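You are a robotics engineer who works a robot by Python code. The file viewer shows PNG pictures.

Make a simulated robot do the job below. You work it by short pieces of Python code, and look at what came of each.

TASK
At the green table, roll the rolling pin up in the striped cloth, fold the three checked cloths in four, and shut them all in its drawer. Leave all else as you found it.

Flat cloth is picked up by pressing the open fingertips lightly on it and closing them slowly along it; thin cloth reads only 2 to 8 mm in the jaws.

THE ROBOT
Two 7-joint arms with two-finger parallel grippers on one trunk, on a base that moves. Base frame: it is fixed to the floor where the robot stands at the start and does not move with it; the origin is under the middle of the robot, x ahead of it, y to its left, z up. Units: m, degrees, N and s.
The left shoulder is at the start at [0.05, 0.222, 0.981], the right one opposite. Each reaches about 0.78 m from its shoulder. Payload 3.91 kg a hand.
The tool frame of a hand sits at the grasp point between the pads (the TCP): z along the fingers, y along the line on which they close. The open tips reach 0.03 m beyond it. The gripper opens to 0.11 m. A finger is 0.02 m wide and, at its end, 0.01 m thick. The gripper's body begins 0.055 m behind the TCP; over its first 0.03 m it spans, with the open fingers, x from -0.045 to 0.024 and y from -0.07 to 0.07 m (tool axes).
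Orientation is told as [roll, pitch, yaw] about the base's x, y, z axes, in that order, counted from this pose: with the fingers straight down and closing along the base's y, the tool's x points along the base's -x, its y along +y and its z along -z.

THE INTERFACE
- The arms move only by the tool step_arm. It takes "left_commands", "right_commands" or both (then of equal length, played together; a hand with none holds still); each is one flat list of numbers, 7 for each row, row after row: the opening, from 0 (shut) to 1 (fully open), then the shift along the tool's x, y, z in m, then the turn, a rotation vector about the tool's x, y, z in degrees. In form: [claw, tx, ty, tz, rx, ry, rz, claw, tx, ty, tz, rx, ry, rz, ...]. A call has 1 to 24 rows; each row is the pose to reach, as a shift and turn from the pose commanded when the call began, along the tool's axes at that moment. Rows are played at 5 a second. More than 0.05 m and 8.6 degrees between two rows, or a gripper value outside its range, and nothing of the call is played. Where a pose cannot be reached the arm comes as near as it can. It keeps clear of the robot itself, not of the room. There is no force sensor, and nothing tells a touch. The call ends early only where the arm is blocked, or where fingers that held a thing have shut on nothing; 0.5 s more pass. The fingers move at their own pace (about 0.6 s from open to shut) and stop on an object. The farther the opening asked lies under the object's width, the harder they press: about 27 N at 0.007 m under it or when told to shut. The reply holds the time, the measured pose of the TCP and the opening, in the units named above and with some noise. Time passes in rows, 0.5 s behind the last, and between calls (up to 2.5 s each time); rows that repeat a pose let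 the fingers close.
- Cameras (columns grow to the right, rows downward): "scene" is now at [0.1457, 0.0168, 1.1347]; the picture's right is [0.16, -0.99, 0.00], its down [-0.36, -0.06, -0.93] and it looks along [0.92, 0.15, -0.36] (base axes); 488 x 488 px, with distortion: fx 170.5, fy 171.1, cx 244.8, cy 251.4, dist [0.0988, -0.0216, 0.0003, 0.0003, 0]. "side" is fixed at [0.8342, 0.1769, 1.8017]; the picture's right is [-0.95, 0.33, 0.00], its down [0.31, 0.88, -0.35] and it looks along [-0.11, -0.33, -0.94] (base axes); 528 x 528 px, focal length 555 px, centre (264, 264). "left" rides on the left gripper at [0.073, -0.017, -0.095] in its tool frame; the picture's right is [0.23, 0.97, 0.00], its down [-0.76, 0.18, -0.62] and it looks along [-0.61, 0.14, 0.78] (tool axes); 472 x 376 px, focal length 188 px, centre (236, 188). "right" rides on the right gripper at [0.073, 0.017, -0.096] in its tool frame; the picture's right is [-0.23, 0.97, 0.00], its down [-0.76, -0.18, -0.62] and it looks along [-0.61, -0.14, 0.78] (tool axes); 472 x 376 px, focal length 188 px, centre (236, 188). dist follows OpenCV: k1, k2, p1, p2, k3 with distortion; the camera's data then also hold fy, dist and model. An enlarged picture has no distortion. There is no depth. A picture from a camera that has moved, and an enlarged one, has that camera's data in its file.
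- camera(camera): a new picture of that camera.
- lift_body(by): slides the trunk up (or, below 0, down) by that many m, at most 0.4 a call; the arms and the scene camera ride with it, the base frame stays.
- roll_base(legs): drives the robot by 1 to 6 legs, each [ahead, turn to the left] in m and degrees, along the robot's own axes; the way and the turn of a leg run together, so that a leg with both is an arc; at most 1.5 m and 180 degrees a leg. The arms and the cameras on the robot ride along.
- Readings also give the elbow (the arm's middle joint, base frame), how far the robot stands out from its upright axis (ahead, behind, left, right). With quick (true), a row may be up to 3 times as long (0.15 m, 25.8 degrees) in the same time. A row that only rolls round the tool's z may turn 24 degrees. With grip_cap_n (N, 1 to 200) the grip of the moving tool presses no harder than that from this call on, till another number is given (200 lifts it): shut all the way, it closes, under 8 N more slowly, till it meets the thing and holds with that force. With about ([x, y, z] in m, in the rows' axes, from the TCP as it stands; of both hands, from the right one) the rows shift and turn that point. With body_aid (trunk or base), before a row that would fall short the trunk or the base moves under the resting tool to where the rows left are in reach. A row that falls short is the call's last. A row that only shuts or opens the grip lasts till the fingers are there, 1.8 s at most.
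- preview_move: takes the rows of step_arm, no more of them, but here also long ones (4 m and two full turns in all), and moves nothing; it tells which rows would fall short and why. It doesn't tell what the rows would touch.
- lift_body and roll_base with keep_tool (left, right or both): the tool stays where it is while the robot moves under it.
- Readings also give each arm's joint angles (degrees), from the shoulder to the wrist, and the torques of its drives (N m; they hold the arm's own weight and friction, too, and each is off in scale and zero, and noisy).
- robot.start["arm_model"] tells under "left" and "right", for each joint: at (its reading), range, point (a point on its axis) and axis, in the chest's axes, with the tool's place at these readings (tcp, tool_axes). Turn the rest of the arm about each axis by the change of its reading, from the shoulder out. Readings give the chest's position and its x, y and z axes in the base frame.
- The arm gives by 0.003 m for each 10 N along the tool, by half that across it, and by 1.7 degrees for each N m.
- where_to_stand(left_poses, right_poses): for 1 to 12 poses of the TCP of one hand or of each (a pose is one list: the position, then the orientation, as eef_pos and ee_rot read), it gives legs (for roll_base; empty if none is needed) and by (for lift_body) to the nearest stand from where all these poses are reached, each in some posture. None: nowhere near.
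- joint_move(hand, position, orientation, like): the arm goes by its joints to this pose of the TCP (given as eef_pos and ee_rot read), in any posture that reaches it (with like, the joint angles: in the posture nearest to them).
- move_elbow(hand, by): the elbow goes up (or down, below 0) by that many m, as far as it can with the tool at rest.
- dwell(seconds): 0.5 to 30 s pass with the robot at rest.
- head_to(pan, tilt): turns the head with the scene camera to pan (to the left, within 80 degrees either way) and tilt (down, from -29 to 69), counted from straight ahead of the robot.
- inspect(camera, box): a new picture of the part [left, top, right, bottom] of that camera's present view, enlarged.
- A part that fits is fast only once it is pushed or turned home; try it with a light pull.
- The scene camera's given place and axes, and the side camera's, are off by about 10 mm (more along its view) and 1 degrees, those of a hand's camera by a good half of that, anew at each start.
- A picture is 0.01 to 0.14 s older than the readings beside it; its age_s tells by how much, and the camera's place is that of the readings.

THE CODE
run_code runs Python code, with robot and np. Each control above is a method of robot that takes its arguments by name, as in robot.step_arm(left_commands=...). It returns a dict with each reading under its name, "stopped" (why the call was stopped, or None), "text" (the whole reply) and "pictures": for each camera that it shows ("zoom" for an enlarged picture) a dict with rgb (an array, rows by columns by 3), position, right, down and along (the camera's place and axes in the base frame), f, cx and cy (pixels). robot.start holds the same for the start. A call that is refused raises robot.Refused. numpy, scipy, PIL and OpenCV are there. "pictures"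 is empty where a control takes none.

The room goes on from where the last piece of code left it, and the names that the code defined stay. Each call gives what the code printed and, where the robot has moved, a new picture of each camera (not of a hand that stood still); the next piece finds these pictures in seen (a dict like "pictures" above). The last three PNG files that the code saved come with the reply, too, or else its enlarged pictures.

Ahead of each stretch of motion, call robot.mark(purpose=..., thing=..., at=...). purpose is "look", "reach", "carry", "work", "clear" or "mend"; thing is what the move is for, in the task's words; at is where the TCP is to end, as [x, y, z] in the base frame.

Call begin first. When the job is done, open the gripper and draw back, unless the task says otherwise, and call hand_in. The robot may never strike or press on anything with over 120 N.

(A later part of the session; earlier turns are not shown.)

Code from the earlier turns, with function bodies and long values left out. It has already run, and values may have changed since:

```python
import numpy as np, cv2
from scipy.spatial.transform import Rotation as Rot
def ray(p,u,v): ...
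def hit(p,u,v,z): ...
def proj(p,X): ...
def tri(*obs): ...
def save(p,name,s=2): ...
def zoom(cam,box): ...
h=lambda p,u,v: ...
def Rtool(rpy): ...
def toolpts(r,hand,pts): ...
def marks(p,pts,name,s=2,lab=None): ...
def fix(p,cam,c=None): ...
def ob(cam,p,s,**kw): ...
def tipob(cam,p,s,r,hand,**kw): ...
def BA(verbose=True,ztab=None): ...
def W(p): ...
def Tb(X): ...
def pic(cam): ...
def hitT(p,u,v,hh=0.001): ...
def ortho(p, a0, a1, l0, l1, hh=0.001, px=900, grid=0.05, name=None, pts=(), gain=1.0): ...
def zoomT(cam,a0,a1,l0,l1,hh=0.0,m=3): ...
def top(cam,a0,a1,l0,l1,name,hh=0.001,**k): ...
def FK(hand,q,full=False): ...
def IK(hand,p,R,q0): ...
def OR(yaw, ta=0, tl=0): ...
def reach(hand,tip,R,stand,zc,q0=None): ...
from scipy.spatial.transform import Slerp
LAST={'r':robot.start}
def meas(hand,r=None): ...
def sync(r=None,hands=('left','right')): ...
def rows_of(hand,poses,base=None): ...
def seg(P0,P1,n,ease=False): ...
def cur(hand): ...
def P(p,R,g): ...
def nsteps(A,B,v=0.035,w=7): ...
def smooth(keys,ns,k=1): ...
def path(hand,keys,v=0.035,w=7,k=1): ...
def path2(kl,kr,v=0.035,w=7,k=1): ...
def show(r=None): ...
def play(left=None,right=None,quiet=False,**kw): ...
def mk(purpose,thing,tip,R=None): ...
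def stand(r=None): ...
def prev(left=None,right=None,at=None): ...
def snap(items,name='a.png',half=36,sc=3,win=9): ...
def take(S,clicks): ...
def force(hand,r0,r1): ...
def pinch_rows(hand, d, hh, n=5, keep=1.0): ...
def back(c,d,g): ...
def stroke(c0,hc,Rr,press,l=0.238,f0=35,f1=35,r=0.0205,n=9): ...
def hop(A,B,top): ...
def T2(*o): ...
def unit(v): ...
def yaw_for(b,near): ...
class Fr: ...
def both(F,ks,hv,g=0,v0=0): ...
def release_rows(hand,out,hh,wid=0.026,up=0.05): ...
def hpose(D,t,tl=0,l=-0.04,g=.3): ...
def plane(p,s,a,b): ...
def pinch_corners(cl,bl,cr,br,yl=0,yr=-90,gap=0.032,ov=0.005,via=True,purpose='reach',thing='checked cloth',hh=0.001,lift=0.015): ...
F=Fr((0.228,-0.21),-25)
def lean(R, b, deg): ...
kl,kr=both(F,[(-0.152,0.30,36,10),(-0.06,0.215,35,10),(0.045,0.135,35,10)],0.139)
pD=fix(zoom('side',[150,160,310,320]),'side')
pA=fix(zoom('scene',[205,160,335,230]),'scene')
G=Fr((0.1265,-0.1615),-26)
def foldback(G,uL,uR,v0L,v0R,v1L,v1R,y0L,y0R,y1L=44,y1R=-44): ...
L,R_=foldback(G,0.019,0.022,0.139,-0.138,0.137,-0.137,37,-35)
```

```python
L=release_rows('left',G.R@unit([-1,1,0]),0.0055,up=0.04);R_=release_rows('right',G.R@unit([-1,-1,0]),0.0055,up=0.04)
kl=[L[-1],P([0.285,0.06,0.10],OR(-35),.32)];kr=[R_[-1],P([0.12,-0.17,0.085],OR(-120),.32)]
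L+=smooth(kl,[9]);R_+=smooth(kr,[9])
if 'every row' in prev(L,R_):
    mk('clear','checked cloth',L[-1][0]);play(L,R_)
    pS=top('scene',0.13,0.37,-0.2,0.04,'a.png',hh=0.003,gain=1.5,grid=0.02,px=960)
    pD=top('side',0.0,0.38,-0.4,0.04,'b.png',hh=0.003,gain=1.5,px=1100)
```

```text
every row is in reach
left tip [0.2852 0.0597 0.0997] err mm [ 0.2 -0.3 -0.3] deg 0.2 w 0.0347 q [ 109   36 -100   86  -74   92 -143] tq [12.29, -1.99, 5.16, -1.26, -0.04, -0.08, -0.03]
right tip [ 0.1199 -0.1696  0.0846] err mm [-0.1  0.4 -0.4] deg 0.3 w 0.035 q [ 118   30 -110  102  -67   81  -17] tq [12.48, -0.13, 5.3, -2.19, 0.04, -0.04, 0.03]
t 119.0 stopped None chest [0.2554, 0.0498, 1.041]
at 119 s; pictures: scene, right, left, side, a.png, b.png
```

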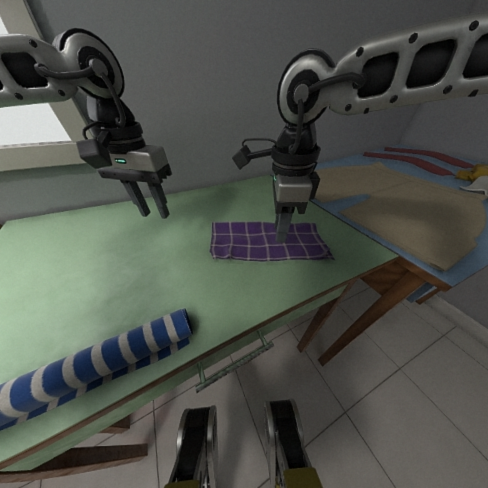

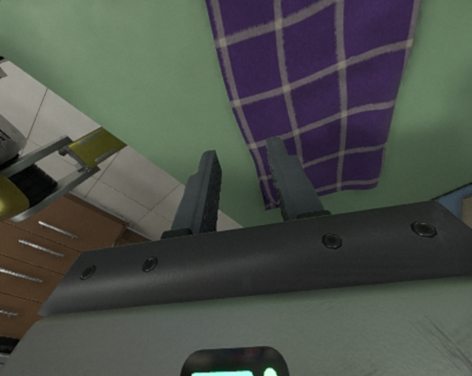

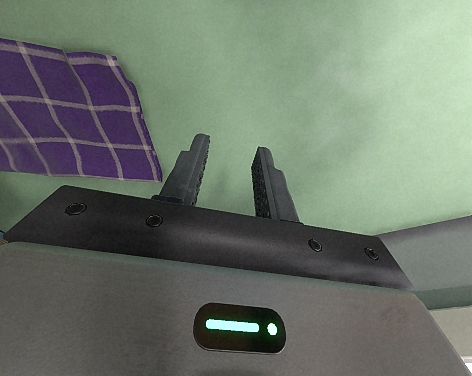

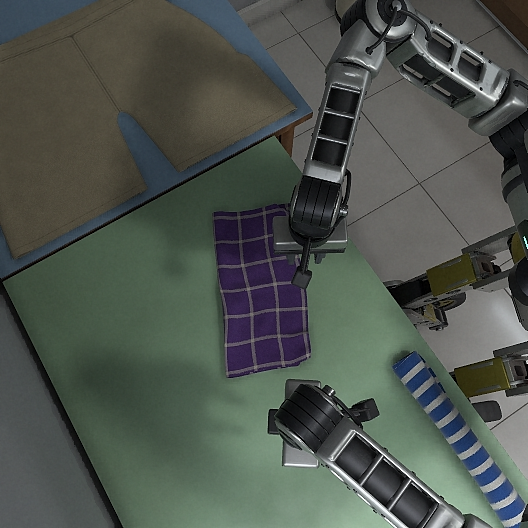

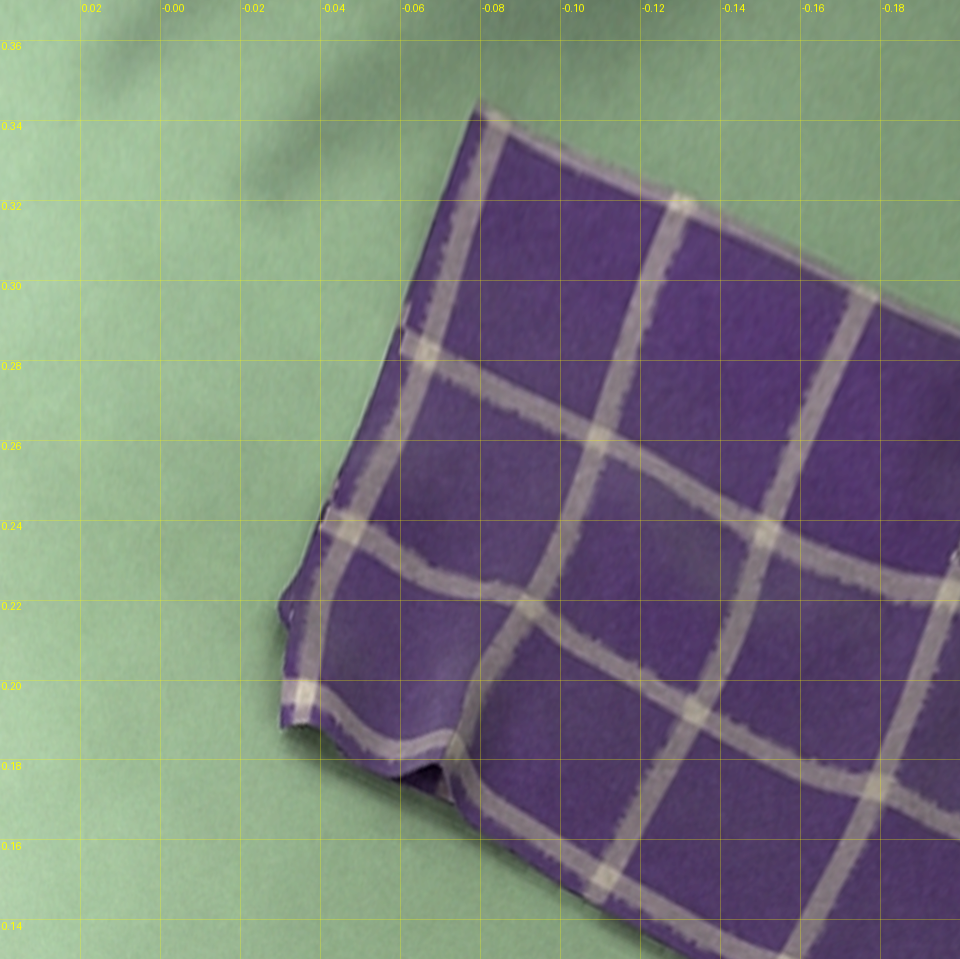

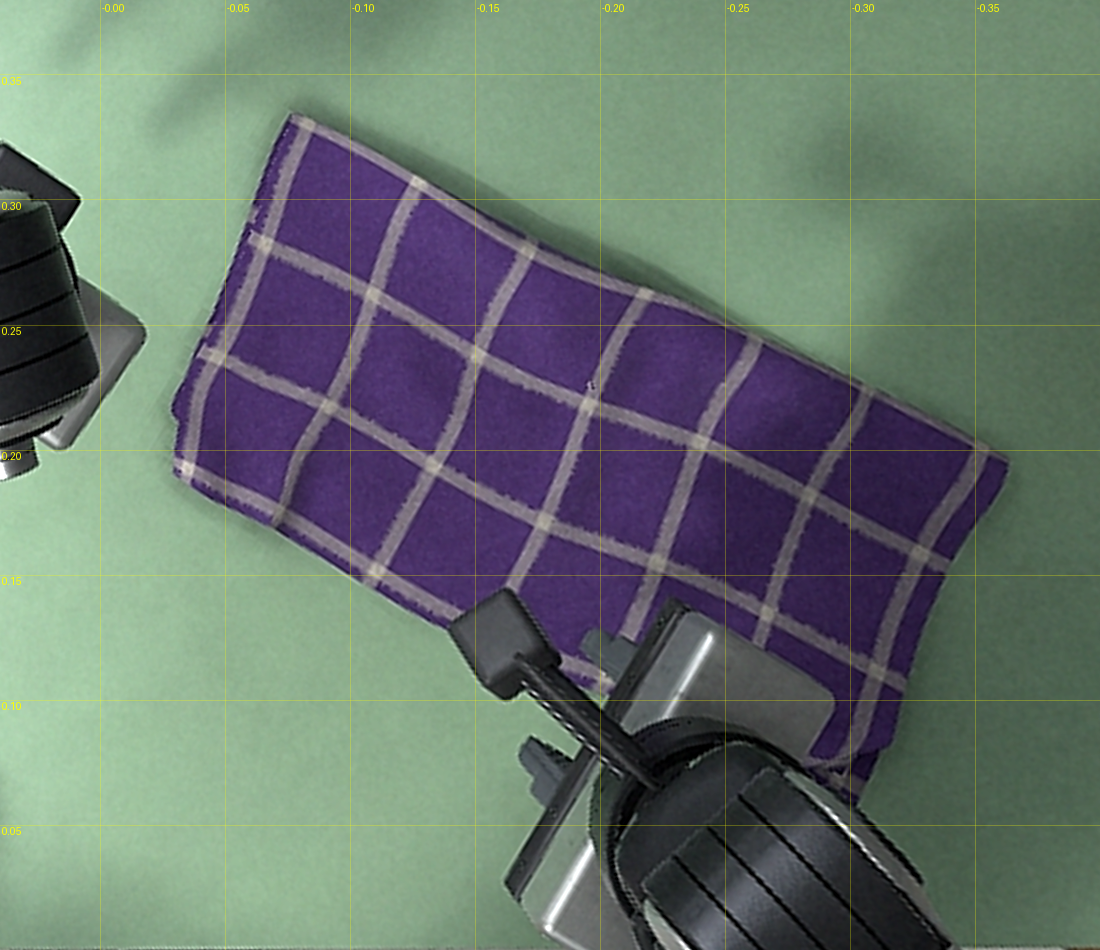

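```python
def edge_pinch(hand,c,b,near,gap=0.035,off=0.002,tilt=0.8):
    b=unit(list(b)[:2]+[0]);p=np.array([c[0],c[1],0.])+b*(gap/2-off);return p,lean(OR(yaw_for(b,near)),b,tilt),gap/0.11,b
def approach(hand,p,R,g,hh=0.0,up=0.035,via=(),**k):
    o=path(hand,list(via)+[P(p+[0,0,up],R,g)],**k);return o+seg(o[-1],P(p+[0,0,hh],R,g),3,True)
pr,Rr,g,br=edge_pinch('right',(0.190,-0.0295),(0.38,-0.92),-150,gap=0.044)
R_=approach('right',pr,Rr,g,via=[P(pr+[-0.015,-0.03,0.06],Rr,g)])
if 'every row' in prev(right=R_):
    mk('reach','checked cloth',pr);play(right=R_);save(zoom('right',[170,90,310,220]),'b.png')
    R_=pinch_rows('right',br,0.0,n=8,keep=0.7);R_+=[P(R_[-1][0]+[0,0,0.012],Rr,0),P(R_[-1][0]+[0,0,0.024],Rr,0)]
    mk('work','checked cloth',R_[-1][0]);play(right=R_)
    save(zoom('right',[150,60,330,220]),'a.png');b=zoom('scene',[190,215,260,285]);b['rgb']=np.clip(b['rgb']*1.7,0,255).astype('u1');save(b,'c.png')
```

```text
every row is in reach
left tip [0.2847 0.0595 0.0998] err mm [-0.3 -0.5 -0.2] deg 0.2 w 0.0347 q [ 109   36 -100   87  -75   92 -142] tq [12.47, -0.68, 5.46, -1.01, 0.06, -0.01, -0.04]
right tip [ 0.1978 -0.0477  0.0029] err mm [0.2 0.2 2.9] deg 0.3 w 0.0439 q [ 109    1 -116   79  -66   70   25] tq [11.93, 0.2, 3.16, -1.58, 0.04, -0.26, 0.09]
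t 121.7 stopped None chest [0.255, 0.0499, 1.0422]
left tip [0.2846 0.0594 0.1003] err mm [-0.4 -0.6  0.3] deg 0.3 w 0.0347 q [ 109   36 -100   87  -75   92 -142] tq [12.48, -1.55, 5.25, -1.31, 0.0, -0.08, -0.09]
right tip [ 0.2022 -0.0604  0.0237] err mm [-0.8  0.5 -0.3] deg 0.4 w 0.0095 q [ 111    2 -115   78  -64   73   22] tq [14.84, 1.04, 4.95, -3.02, 0.11, 0.13, 0.04]
t 124.3 stopped None chest [0.2554, 0.0499, 1.0419]
at 124 s; pictures: scene, right, side, b.png, a.png, c.png
```

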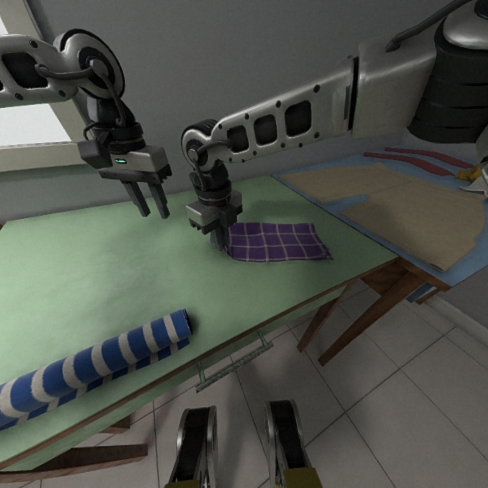

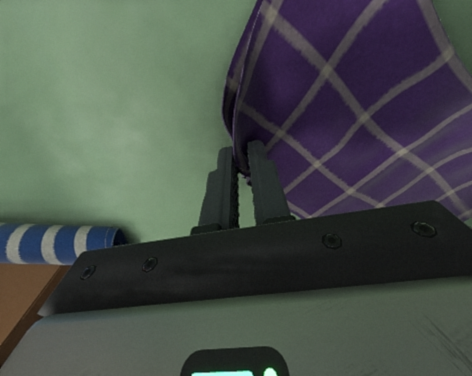

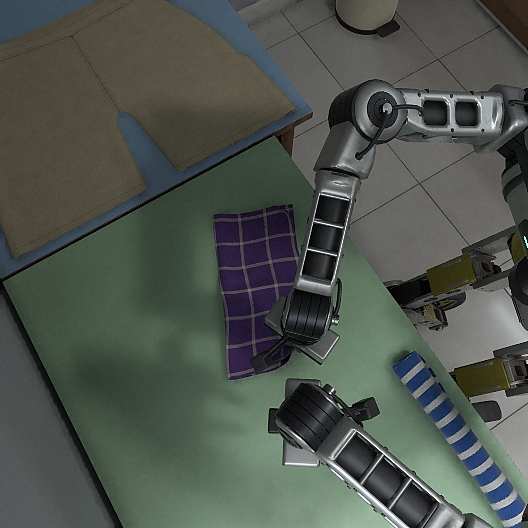

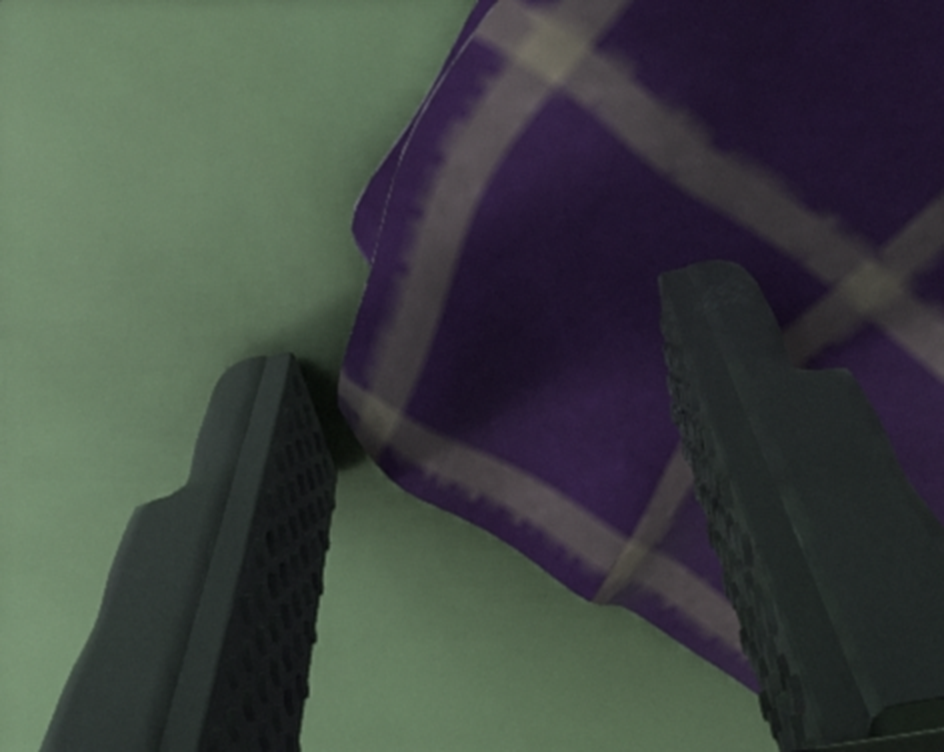

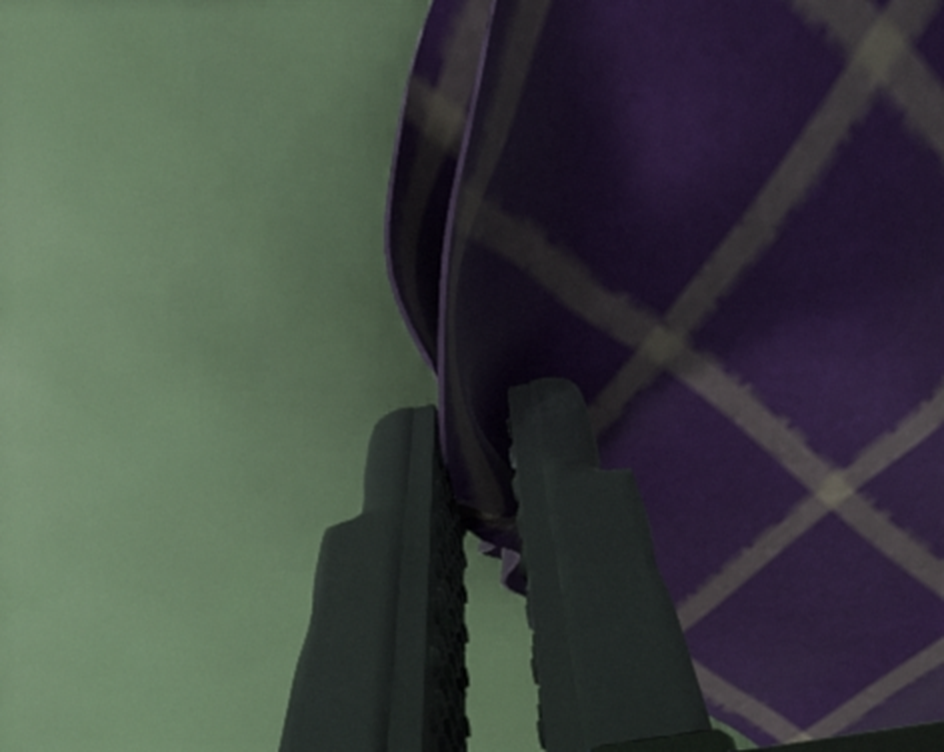

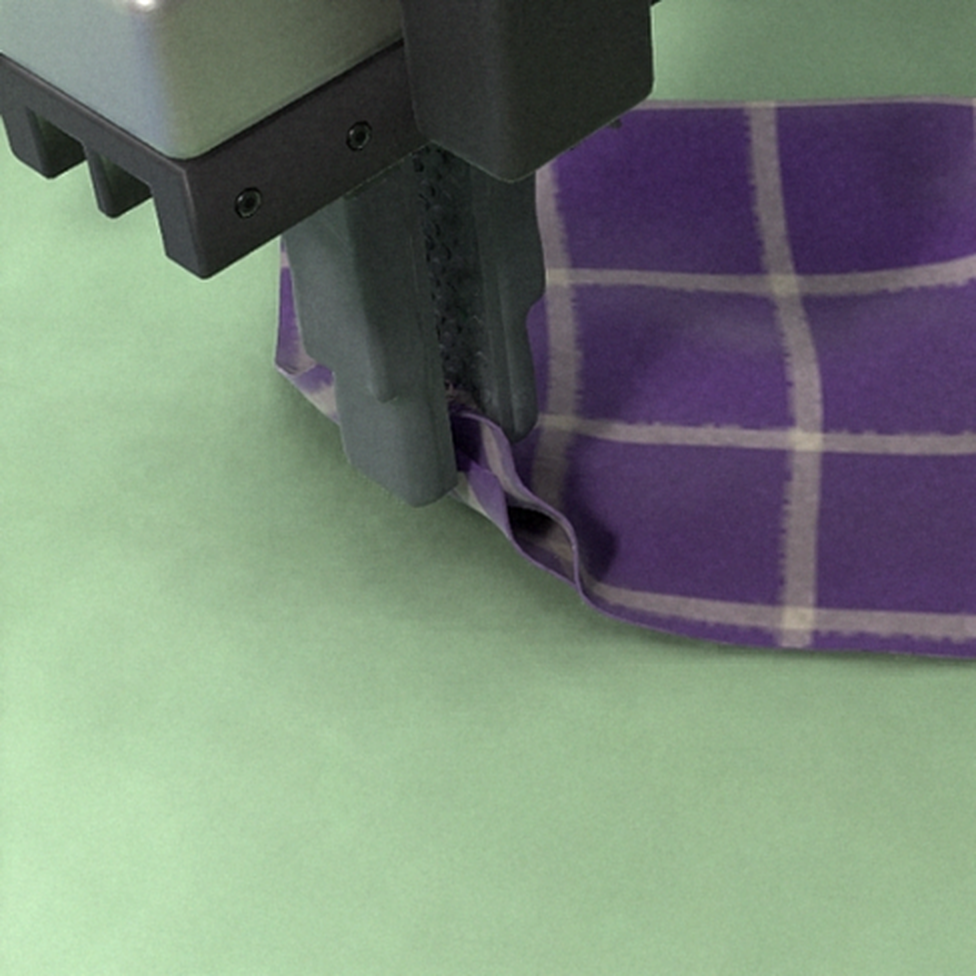

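```python
pD=top('side',0.27,0.37,-0.13,-0.03,'c.png',hh=0.004,gain=1.5,px=600,grid=0.01)
def mask_purple(im):
    im=np.asarray(im).astype(int);return (im[...,1]<im[...,0]+8)|(im[...,1]<im[...,2]+8)
im=ortho(pD,0.31,0.36,-0.11,-0.05,hh=0.004,px=600,grid=1)
m=cv2.morphologyEx(mask_purple(im).astype('u1'),cv2.MORPH_OPEN,np.ones((5,5),'u1'));ys,xs=np.nonzero(m)
A=0.36-(ys+.5)/10000;Lq=-0.05-(xs+.5)/10000;i=np.argmax(A*0.93+Lq*0.37);cf=(A[i],Lq[i]);print(cf)
pl,Rl,g,bl=edge_pinch('left',cf,(-0.93,-0.37),-60,gap=0.036)
L=approach('left',pl,Rl,g,via=[P(pl+[0.0,0.05,0.07],Rl,g)])
p0,R0,_=cur('right');Rr2=Rot.from_rotvec(np.radians([5,-27,0])).as_matrix()@R0
R_=seg(cur('right'),P(p0+[0.003,0,-0.004],Rr2,0),4)
R_+=[R_[-1]]*(len(L)-4)
if 'every row' in prev(L,R_) and abs(cf[0]-0.334)<0.012:
    mk('reach','checked cloth',pl);play(L,R_);save(zoom('left',[170,90,310,220]),'b.png')
```

```text
(np.float64(0.33485), np.float64(-0.07285))
left hand would fall short: row 5, 6, 7, 8, 9, 10 (row 5: joint 7 at its end (1 is at the shoulder); short by 0.022 m and 7.0 degrees; the last pose is in reach with the trunk moved by -0.05 m; with body_aid the robot looks for a place from which the rows are in reach)
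at 124 s; pictures: scene, side, c.png
```

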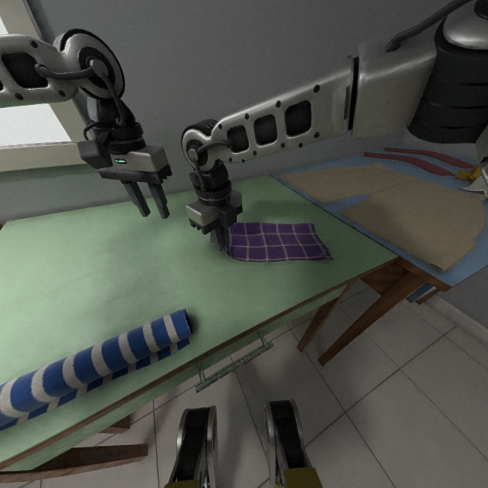

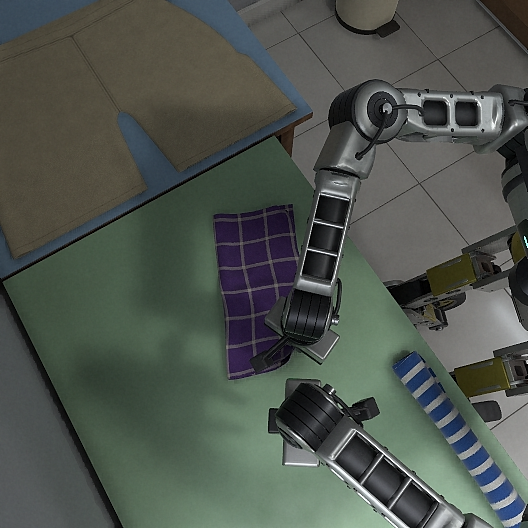

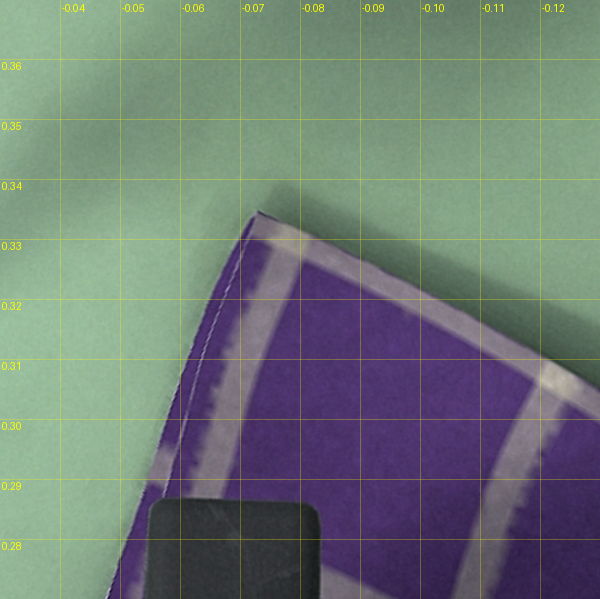

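```python
pl,Rl,g,bl=edge_pinch('left',(0.3335,-0.072),(-0.77,-0.64),-60,gap=0.037,off=0.003)
pl=pl+np.array([-0.64,0.77,0])*0.003
L=approach('left',pl,Rl,g,via=[P(pl+[0.0,0.05,0.07],Rl,g)])
R_=seg(cur('right'),P(p0+[0.003,0,-0.004],Rr2,0),4);R_+=[R_[-1]]*(len(L)-4)
if 'every row' in prev(L,R_):
    mk('reach','checked cloth',pl);play(L,R_);save(zoom('left',[170,90,310,220]),'b.png')
```

```text
every row is in reach
left tip [ 0.3197 -0.0802  0.0035] err mm [ 0.  -0.6  3.5] deg 0.3 w 0.0377 q [  94    6 -100   48  -80   85 -166] tq [11.32, 0.02, 2.39, -0.28, -0.01, -0.2, -0.04]
right tip [ 0.2055 -0.0606  0.0201] err mm [-0.4  0.3  0.1] deg 0.3 w 0.0095 q [ 120   11 -124  107  -97   43   55] tq [12.49, 0.68, 4.59, -2.67, -0.31, -0.16, 0.09]
t 126.3 stopped None chest [0.2548, 0.0501, 1.042]
at 126 s; pictures: scene, right, left, side, b.png
```

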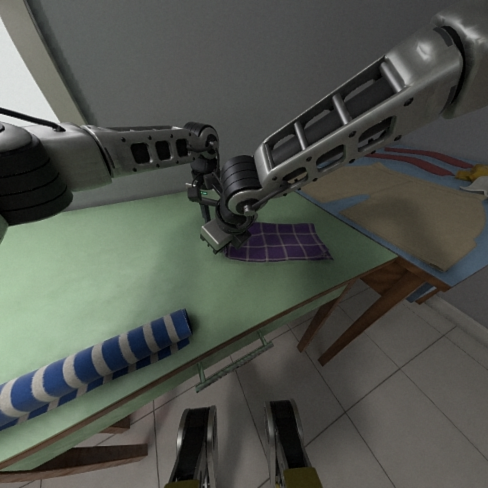

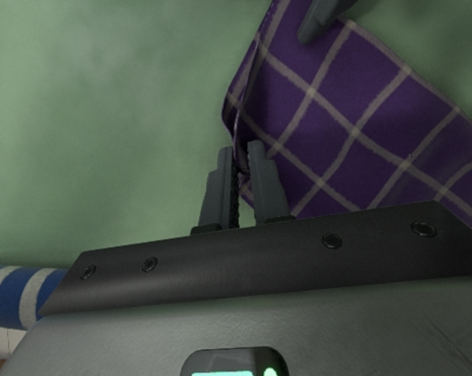

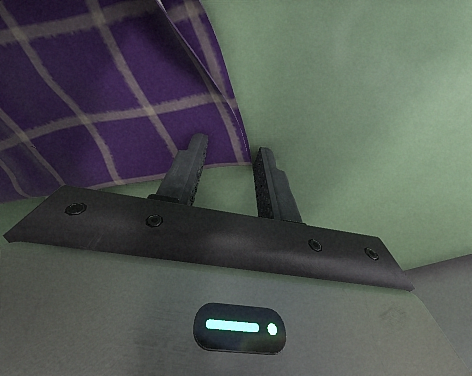

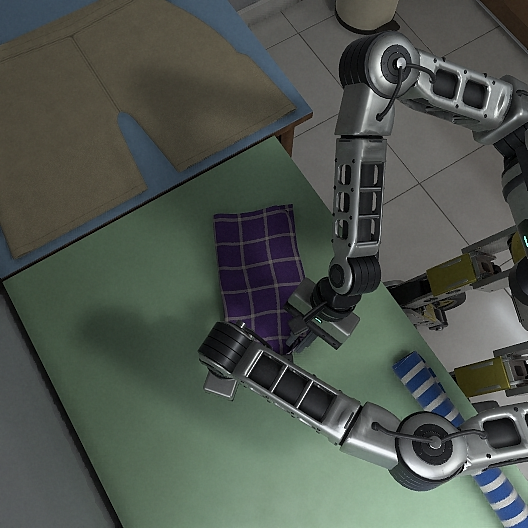

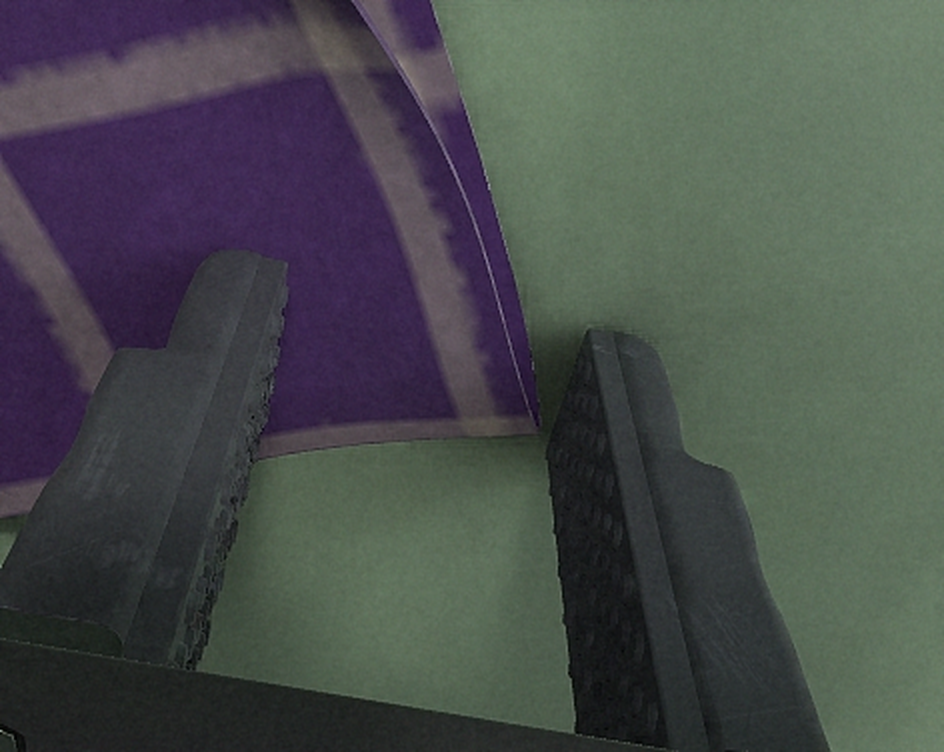

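```python
L=pinch_rows('left',bl,0.0,n=7,keep=0.5);L+=[P(L[-1][0]+[0,0,0.018],Rl,0)]
mk('work','checked cloth',L[-1][0]);r=play(L);save(zoom('left',[150,60,330,220]),'b.png')
def pair_path(c1,ang1,hv1,Rl1,Rr1,n,hprof=None,tprof=None,oprof=None):
    pl,Rl,_=cur('left');pr,Rr,_=cur('right');d=pl-pr;ang0=np.degrees(np.arctan2(d[1],d[0]))-90;c0=(pl+pr)/2;hv0=np.linalg.norm(d[:2])/2
    Q0=Rot.from_euler('z',ang0,degrees=True).as_matrix()
    sl=Slerp([0,1],Rot.from_matrix([Q0.T@Rl,Rl1]));sr=Slerp([0,1],Rot.from_matrix([Q0.T@Rr,Rr1]));L=[];R_=[]
    for i in range(1,n+1):
        t=i/n;th=hprof(t) if hprof else t;tt=tprof(t) if tprof else t;to=oprof(t) if oprof else t
        Q=Rot.from_euler('z',ang0+(ang1-ang0)*tt,degrees=True).as_matrix();c=c0+(np.array(c1)-c0)*tt;c[2]=c0[2]+(c1[2]-c0[2])*th
        o=Q@[0,hv0+(hv1-hv0)*t,0]+[0,0,d[2]/2*(1-t)]
        L.append(P(c+o,Q@sl(to).as_matrix(),0));R_.append(P(c-o,Q@sr(to).as_matrix(),0))
    print('pair',ang0,hv0*2);return L,R_
H=Fr((0.02,-0.05),-5)
sm=lambda t:t*t*(3-2*t)
L,R_=pair_path(H.p(-0.01,0,0.318),H.ang,0.054,OR(48,5,-15),OR(-48,5,15),22,hprof=lambda t:np.sin(np.pi/2*min(1,t*1.15)),tprof=lambda t:0.5*t+0.5*sm(t))
print(max(np.degrees(Rot.from_matrix(a[1].T@b[1]).magnitude()) for X in(L,R_) for a,b in zip(X[:-1],X[1:])))
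t=prev(L,R_)
```

```text
left tip [ 0.3133 -0.0855  0.0182] err mm [-0.1 -0.6  0.2] deg 0.2 w 0.0031 q [  96    5  -99   48  -79   87 -166] tq [14.64, -0.41, 3.71, -1.07, 0.04, -0.03, -0.06]
right tip [ 0.2059 -0.0608  0.0195] err mm [-0.1  0.1 -0.5] deg 0.2 w 0.0095 q [ 120   11 -124  107  -97   43   55] tq [13.29, 1.41, 4.67, -2.59, -0.21, -0.14, 0.08]
t 128.7 stopped None chest [0.2554, 0.0499, 1.0418]
pair -102.57652335319058 0.10997418501183254
5.804718354351762
left hand would fall short: row 19, 20, 21, 22 (row 19: the arm would meet the robot's body; short by 0.01 m and 3.0 degrees; the last pose is in reach with the trunk moved by 0.15 m; with body_aid the robot looks for a place from which the rows are in reach)
right hand would fall short: row 20, 21, 22 (row 20: the arm would meet the robot's body; short by 0.004 m and 3.0 degrees; the last pose is in reach with the trunk moved by -0.05 m; with body_aid the robot looks for a place from which the rows are in reach)
at 129 s; pictures: scene, left, side, b.png
```

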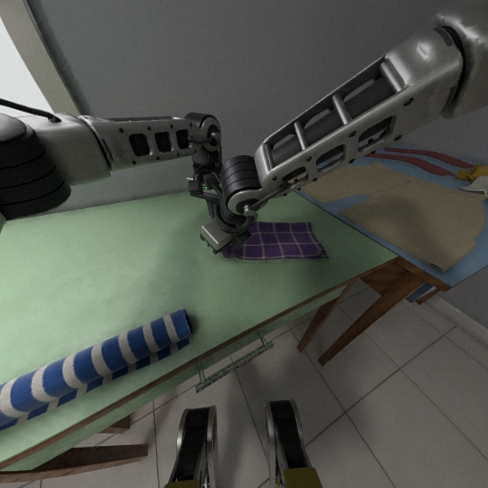

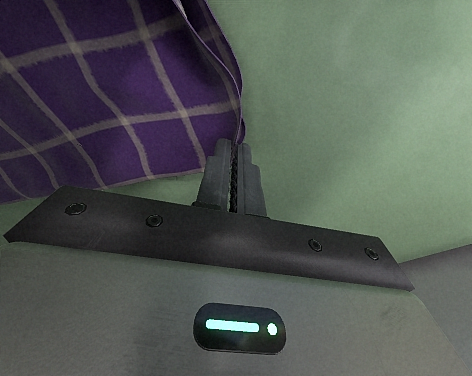

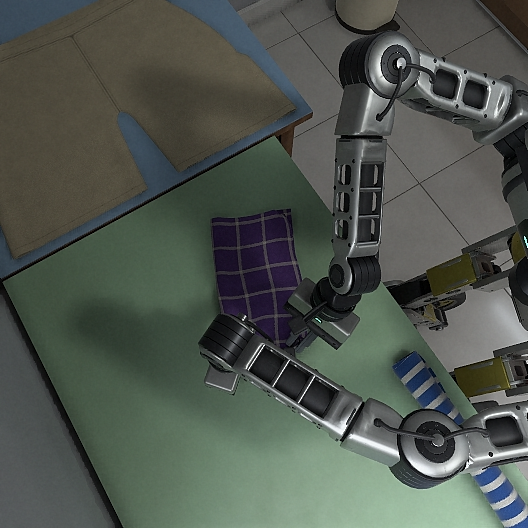

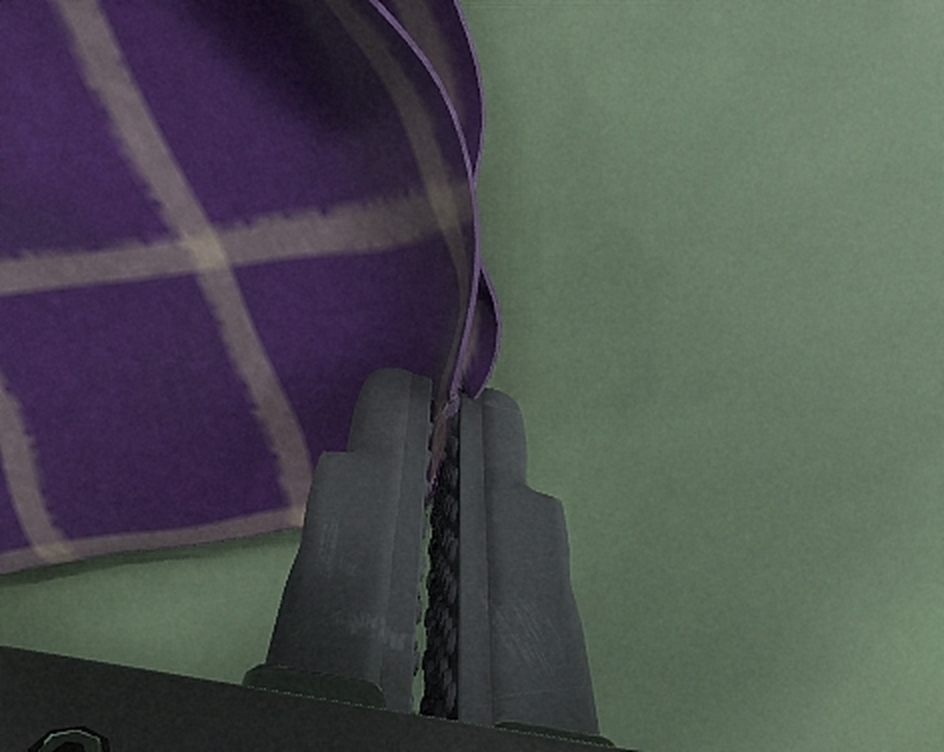

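```python
def hp(D,t,l,tl=0,yaw=-90,g=.3):
    R=OR(yaw,t,tl);return P(np.array([-0.019-D,l,-0.096])+0.008*R[:,2],R,g)
for at in [(-0.44,0.02,0,1.04),(-0.44,0.02,0,1.10),(-0.47,0.02,0,1.10)]:
  for tl in (0,20):
    print(at,tl)
    ps=[P([-0.03,-0.1,0.05],OR(-90,25),.3)]+[hp(D,max(0,38-38*D/0.12),-0.035,tl) for D in(0,0.05,0.1,0.15,0.18,0.2,0.22,0.24,0.26)]
    prev(right=ps,at=at)
    print([reach('right',p,R,at[:2],at[3],LAST['r']['right_joint angles']) for p,R,g in (ps[1],ps[-2])])
```

```text
(-0.44, 0.02, 0, 1.04) 0
every row is in reach
[(array([ 111.,   -0., -144.,  120., -138.,   59.,   53.]), np.float64(0.0)), (array([ 111.,   -2., -132.,  140., -110.,   47.,   52.]), np.float64(0.0))]
(-0.44, 0.02, 0, 1.04) 20
right hand would fall short: row 8, 9, 10 (row 8: joint 4 at its end (1 is at the shoulder); short by 0.008 m and 0.0 degrees; the last pose is in reach with the trunk moved by 0.05 m; with body_aid the robot looks for a place from which the rows are in reach)
[(array([  81.,   37., -117.,  124., -163.,   58.,   27.]), np.float64(0.0)), (array([  43.,   41.,  -83.,  143., -130.,   83.,    5.]), np.float64(19.3))]
(-0.44, 0.02, 0, 1.1) 0
right hand would fall short: row 10 (row 10: the arm would meet the robot's body; short by 0.01 m and 0.0 degrees; the last pose is in reach with the trunk moved by -0.05 m; with body_aid the robot looks for a place from which the rows are in reach)
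[(array([  99.,   -1., -146.,  112., -146.,   61.,   54.]), np.float64(0.0)), (array([  99.,   -4., -139.,  133., -122.,   49.,   55.]), np.float64(0.0))]
(-0.44, 0.02, 0, 1.1) 20
right hand would fall short: row 2, 10 (row 2: joint 5 at its end (1 is at the shoulder); short by 0.024 m and 3.0 degrees; no clear posture reaches the last pose from here; it does with the base -0.1 m ahead and 0.0 to the left; with body_aid the robot looks for a place from which the rows are in reach)
[(array([  45.,   40.,  -84.,  115., -163.,   58.,   -4.]), np.float64(14.2)), (array([  87.,   23., -141.,  139., -153.,   47.,   50.]), np.float64(0.0))]
(-0.47, 0.02, 0, 1.1) 0
every row is in reach
[(array([  99.,    0., -146.,  107., -144.,   56.,   50.]), np.float64(0.0)), (array([ 102.,   -2., -140.,  130., -118.,   45.,   48.]), np.float64(0.0))]
(-0.47, 0.02, 0, 1.1) 20
right hand would fall short: row 2 (row 2: joint 5 at its end (1 is at the shoulder); short by 0.008 m and 1.0 degrees; another posture of the arm reaches the last pose; with body_aid the robot looks for a place from which the rows are in reach)
[(array([  46.,   38.,  -83.,  110., -163.,   55.,   -5.]), np.float64(6.5)), (array([  91.,   24., -140.,  136., -147.,   41.,   45.]), np.float64(0.0))]
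at 129 s; pictures: scene, side
```

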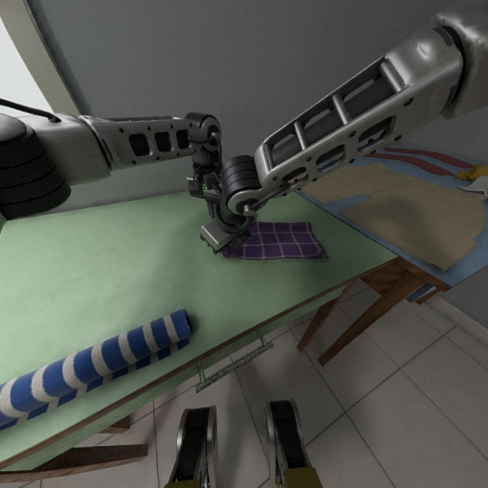

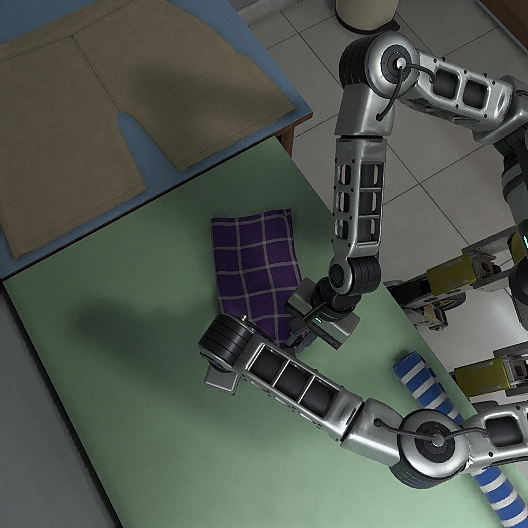

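```python
L,R_=pair_path(np.array([0.16,-0.12,0.35]),-22.3,0.054,OR(45,12,-15),OR(-45,12,15),18,hprof=lambda t:0.6*t+0.4*np.sin(np.pi/2*t),tprof=lambda t:0.5*t+0.5*sm(t))
if 'every row' in prev(L,R_):
    mk('work','checked cloth',L[-1][0]);play(L,R_)
    b=zoom('scene',[150,50,400,300]);b['rgb']=np.clip(b['rgb']*1.5,0,255).astype('u1');save(b,'c.png')
```

```text
pair -102.57652335319058 0.10997418501183254
every row is in reach
left tip [ 0.1803 -0.0698  0.3508] err mm [-0.2  0.2  0.8] deg 0.4 w 0.0031 q [133  16 -89  69 -57  96 -74] tq [10.63, 1.85, 3.84, -2.22, -0.08, -0.62, -0.05]
right tip [ 0.1393 -0.1707  0.3497] err mm [-0.2 -0.7 -0.3] deg 0.3 w 0.0092 q [135  30 -91  76 -56  98 -80] tq [11.24, -0.67, 4.35, -2.63, 0.07, -0.39, 0.11]
t 132.8 stopped None chest [0.2555, 0.0499, 1.0418]
at 133 s; pictures: scene, right, left, side, c.png
```

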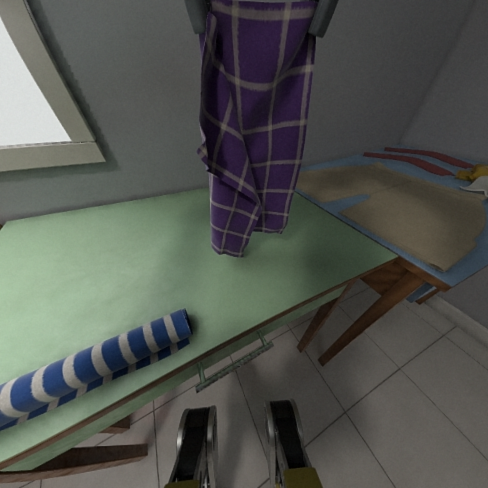

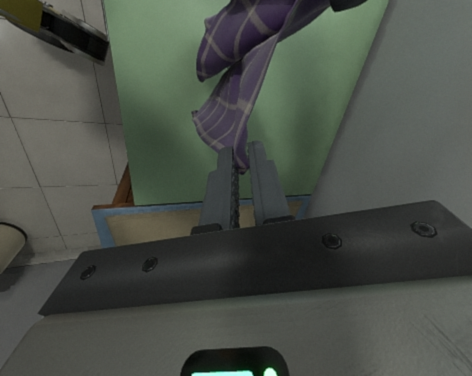

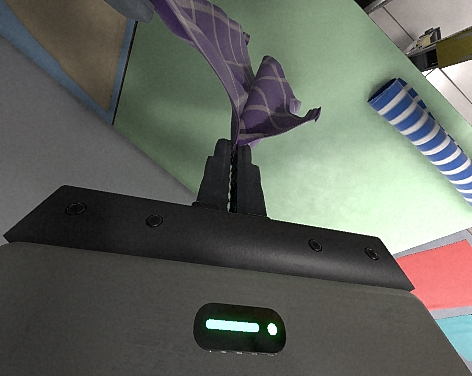

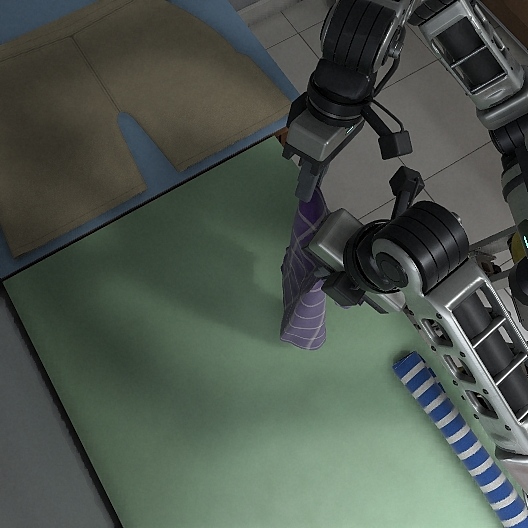

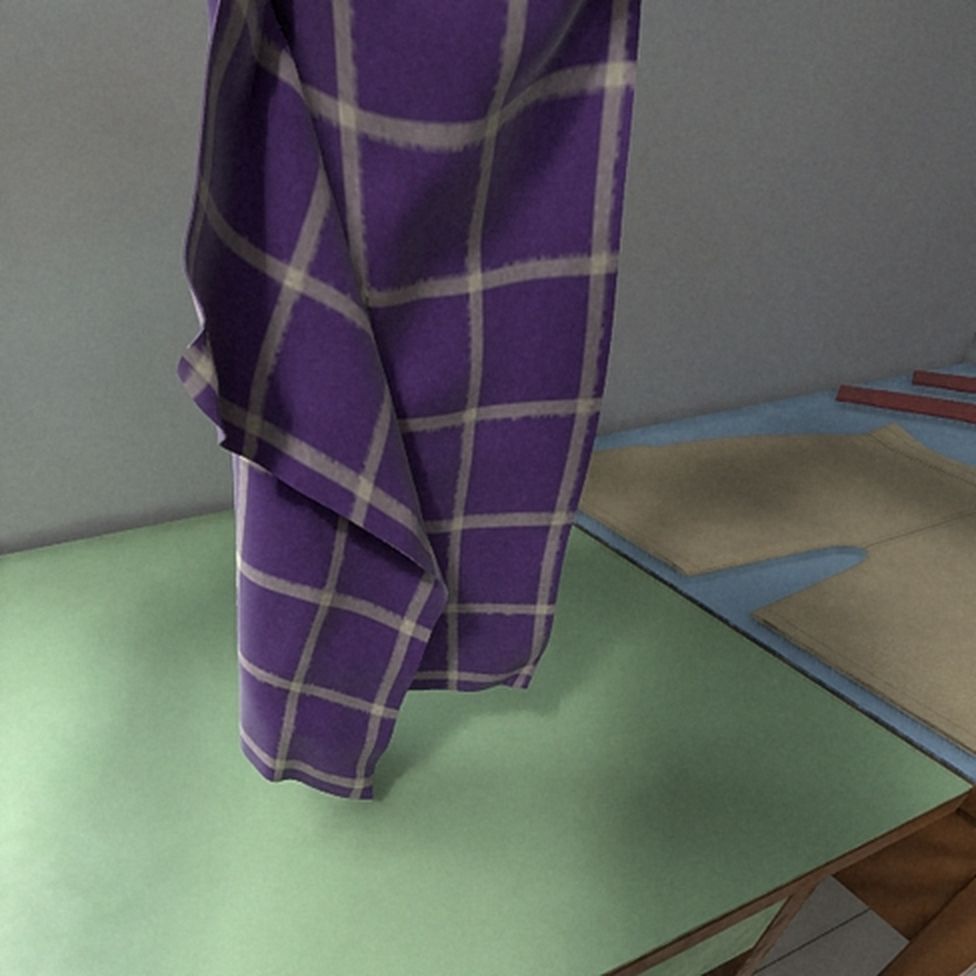

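```python
def br(p,g): q=dict(p);q['rgb']=np.clip(p['rgb']*float(g),0,255).astype('u1');return q
save(br(zoom('right',[195,110,295,190]),2.0),'a.png')
save(br(zoom('scene',[180,0,350,100]),2.0),'b.png')
save(br(zoom('left',[130,0,350,170]),1.5),'c.png')
```

```text
at 135 s; pictures: a.png, b.png, c.png
```

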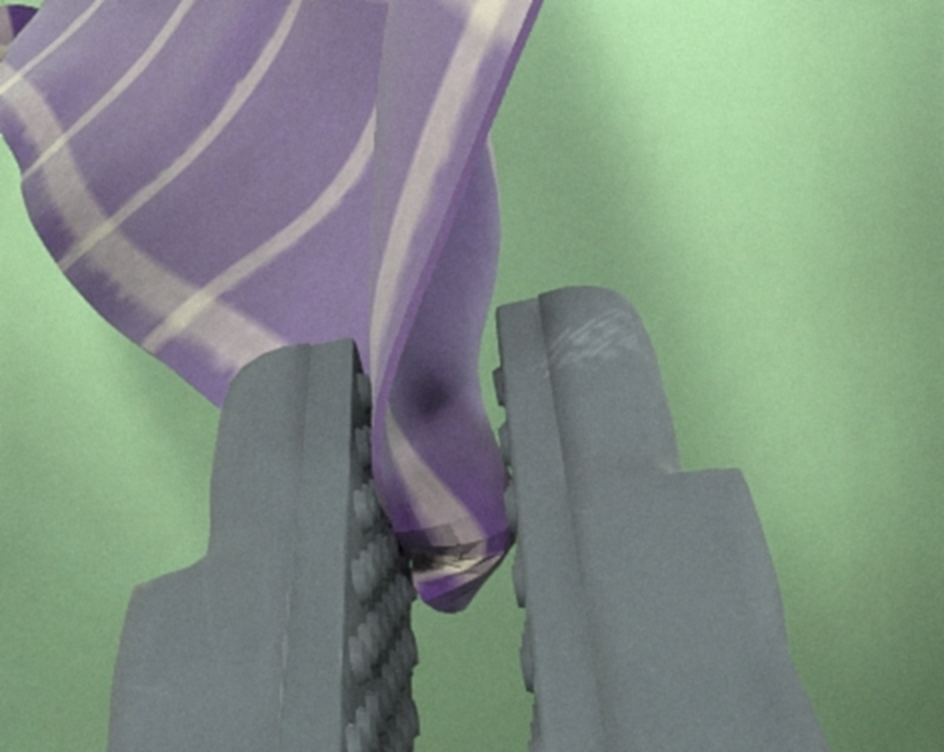

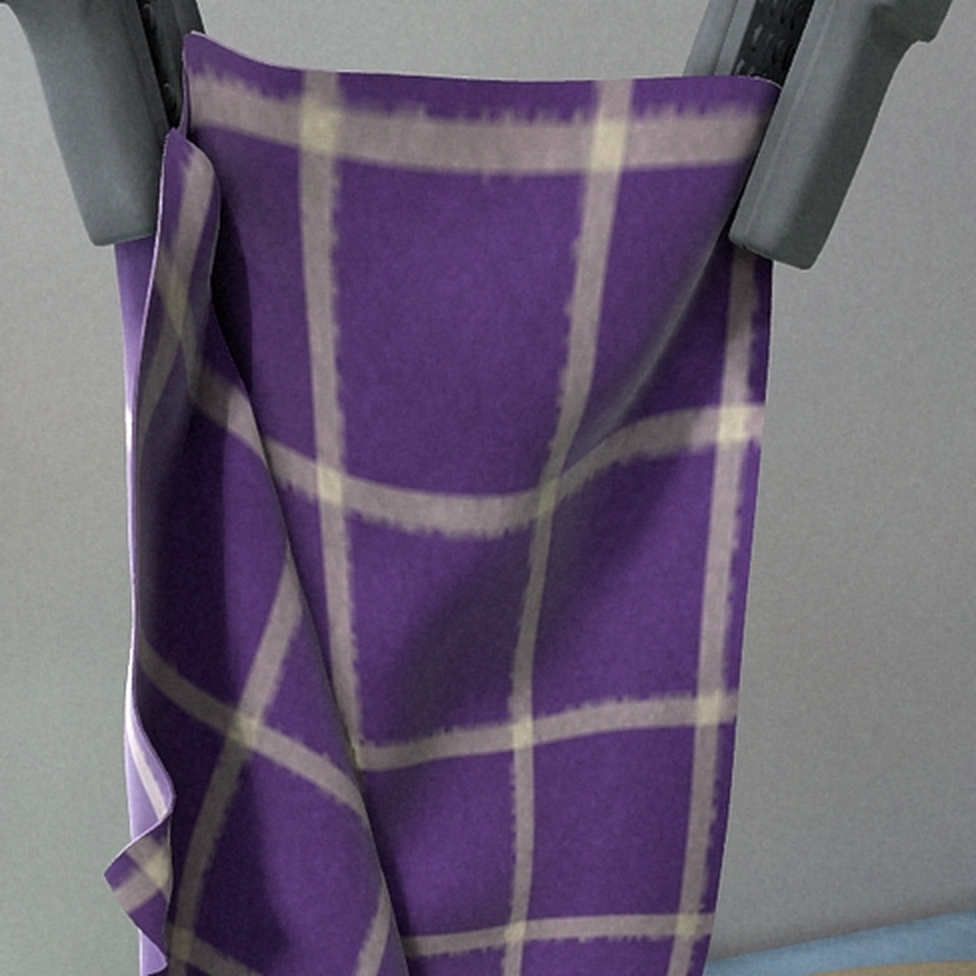

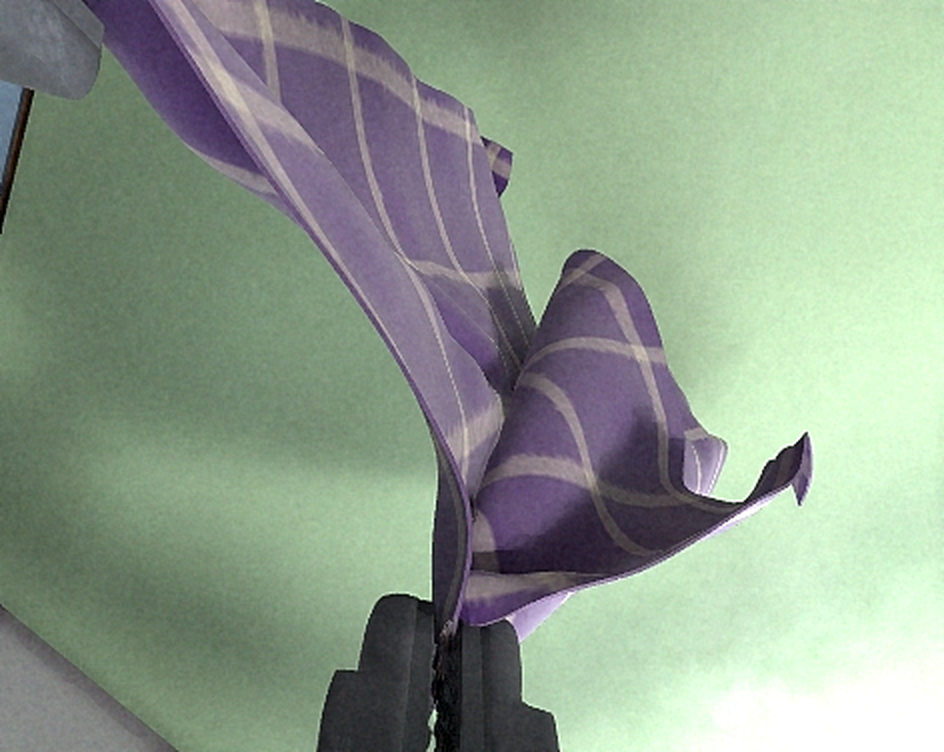

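```python
def pairP(c,ang,hv,Rl,Rr):
    Q=Rot.from_euler('z',ang,degrees=True).as_matrix();o=Q@[0,hv,0];return P(np.array(c)+o,Q@Rl,0),P(np.array(c)-o,Q@Rr,0)
ks=[pairP([0.235,-0.16,0.335],-15,0.054,OR(45,12,-15),OR(-45,12,15)),pairP([0.15,-0.085,0.195],-5,0.054,OR(45,5,-15),OR(-45,5,15)),pairP([0.15,-0.19,0.05],0,0.054,OR(45,0,-15),OR(-45,0,15))]
L,R_=path2([k[0] for k in ks],[k[1] for k in ks],v=0.028)
if 'every row' in prev(L,R_):
    mk('mend','checked cloth',L[-1][0]);play(L,R_)
    pS=zoomT('scene',0.0,0.38,-0.34,0.1,0.0);save(br(pS,1.4),'a.png');ortho(pS,0,0.36,-0.34,0.11,px=1125,name='b.png',gain=1.5)
```

```text
every row is in reach
left tip [ 0.1491 -0.1364  0.0496] err mm [-0.9 -0.4 -0.4] deg 0.3 w 0.0031 q [ 110   11 -106   92  -73   63  -36] tq [12.53, 2.14, 5.25, -1.5, -0.1, -0.53, -0.02]
right tip [ 0.1501 -0.2443  0.0498] err mm [ 0.1 -0.3 -0.2] deg 0.2 w 0.0078 q [ 102   41 -101   87  -66   82 -114] tq [14.52, -1.1, 5.62, -0.85, 0.19, 0.0, 0.12]
t 138.9 stopped None chest [0.2553, 0.0501, 1.0413]
at 139 s; pictures: scene, right, left, side, a.png, b.png
```

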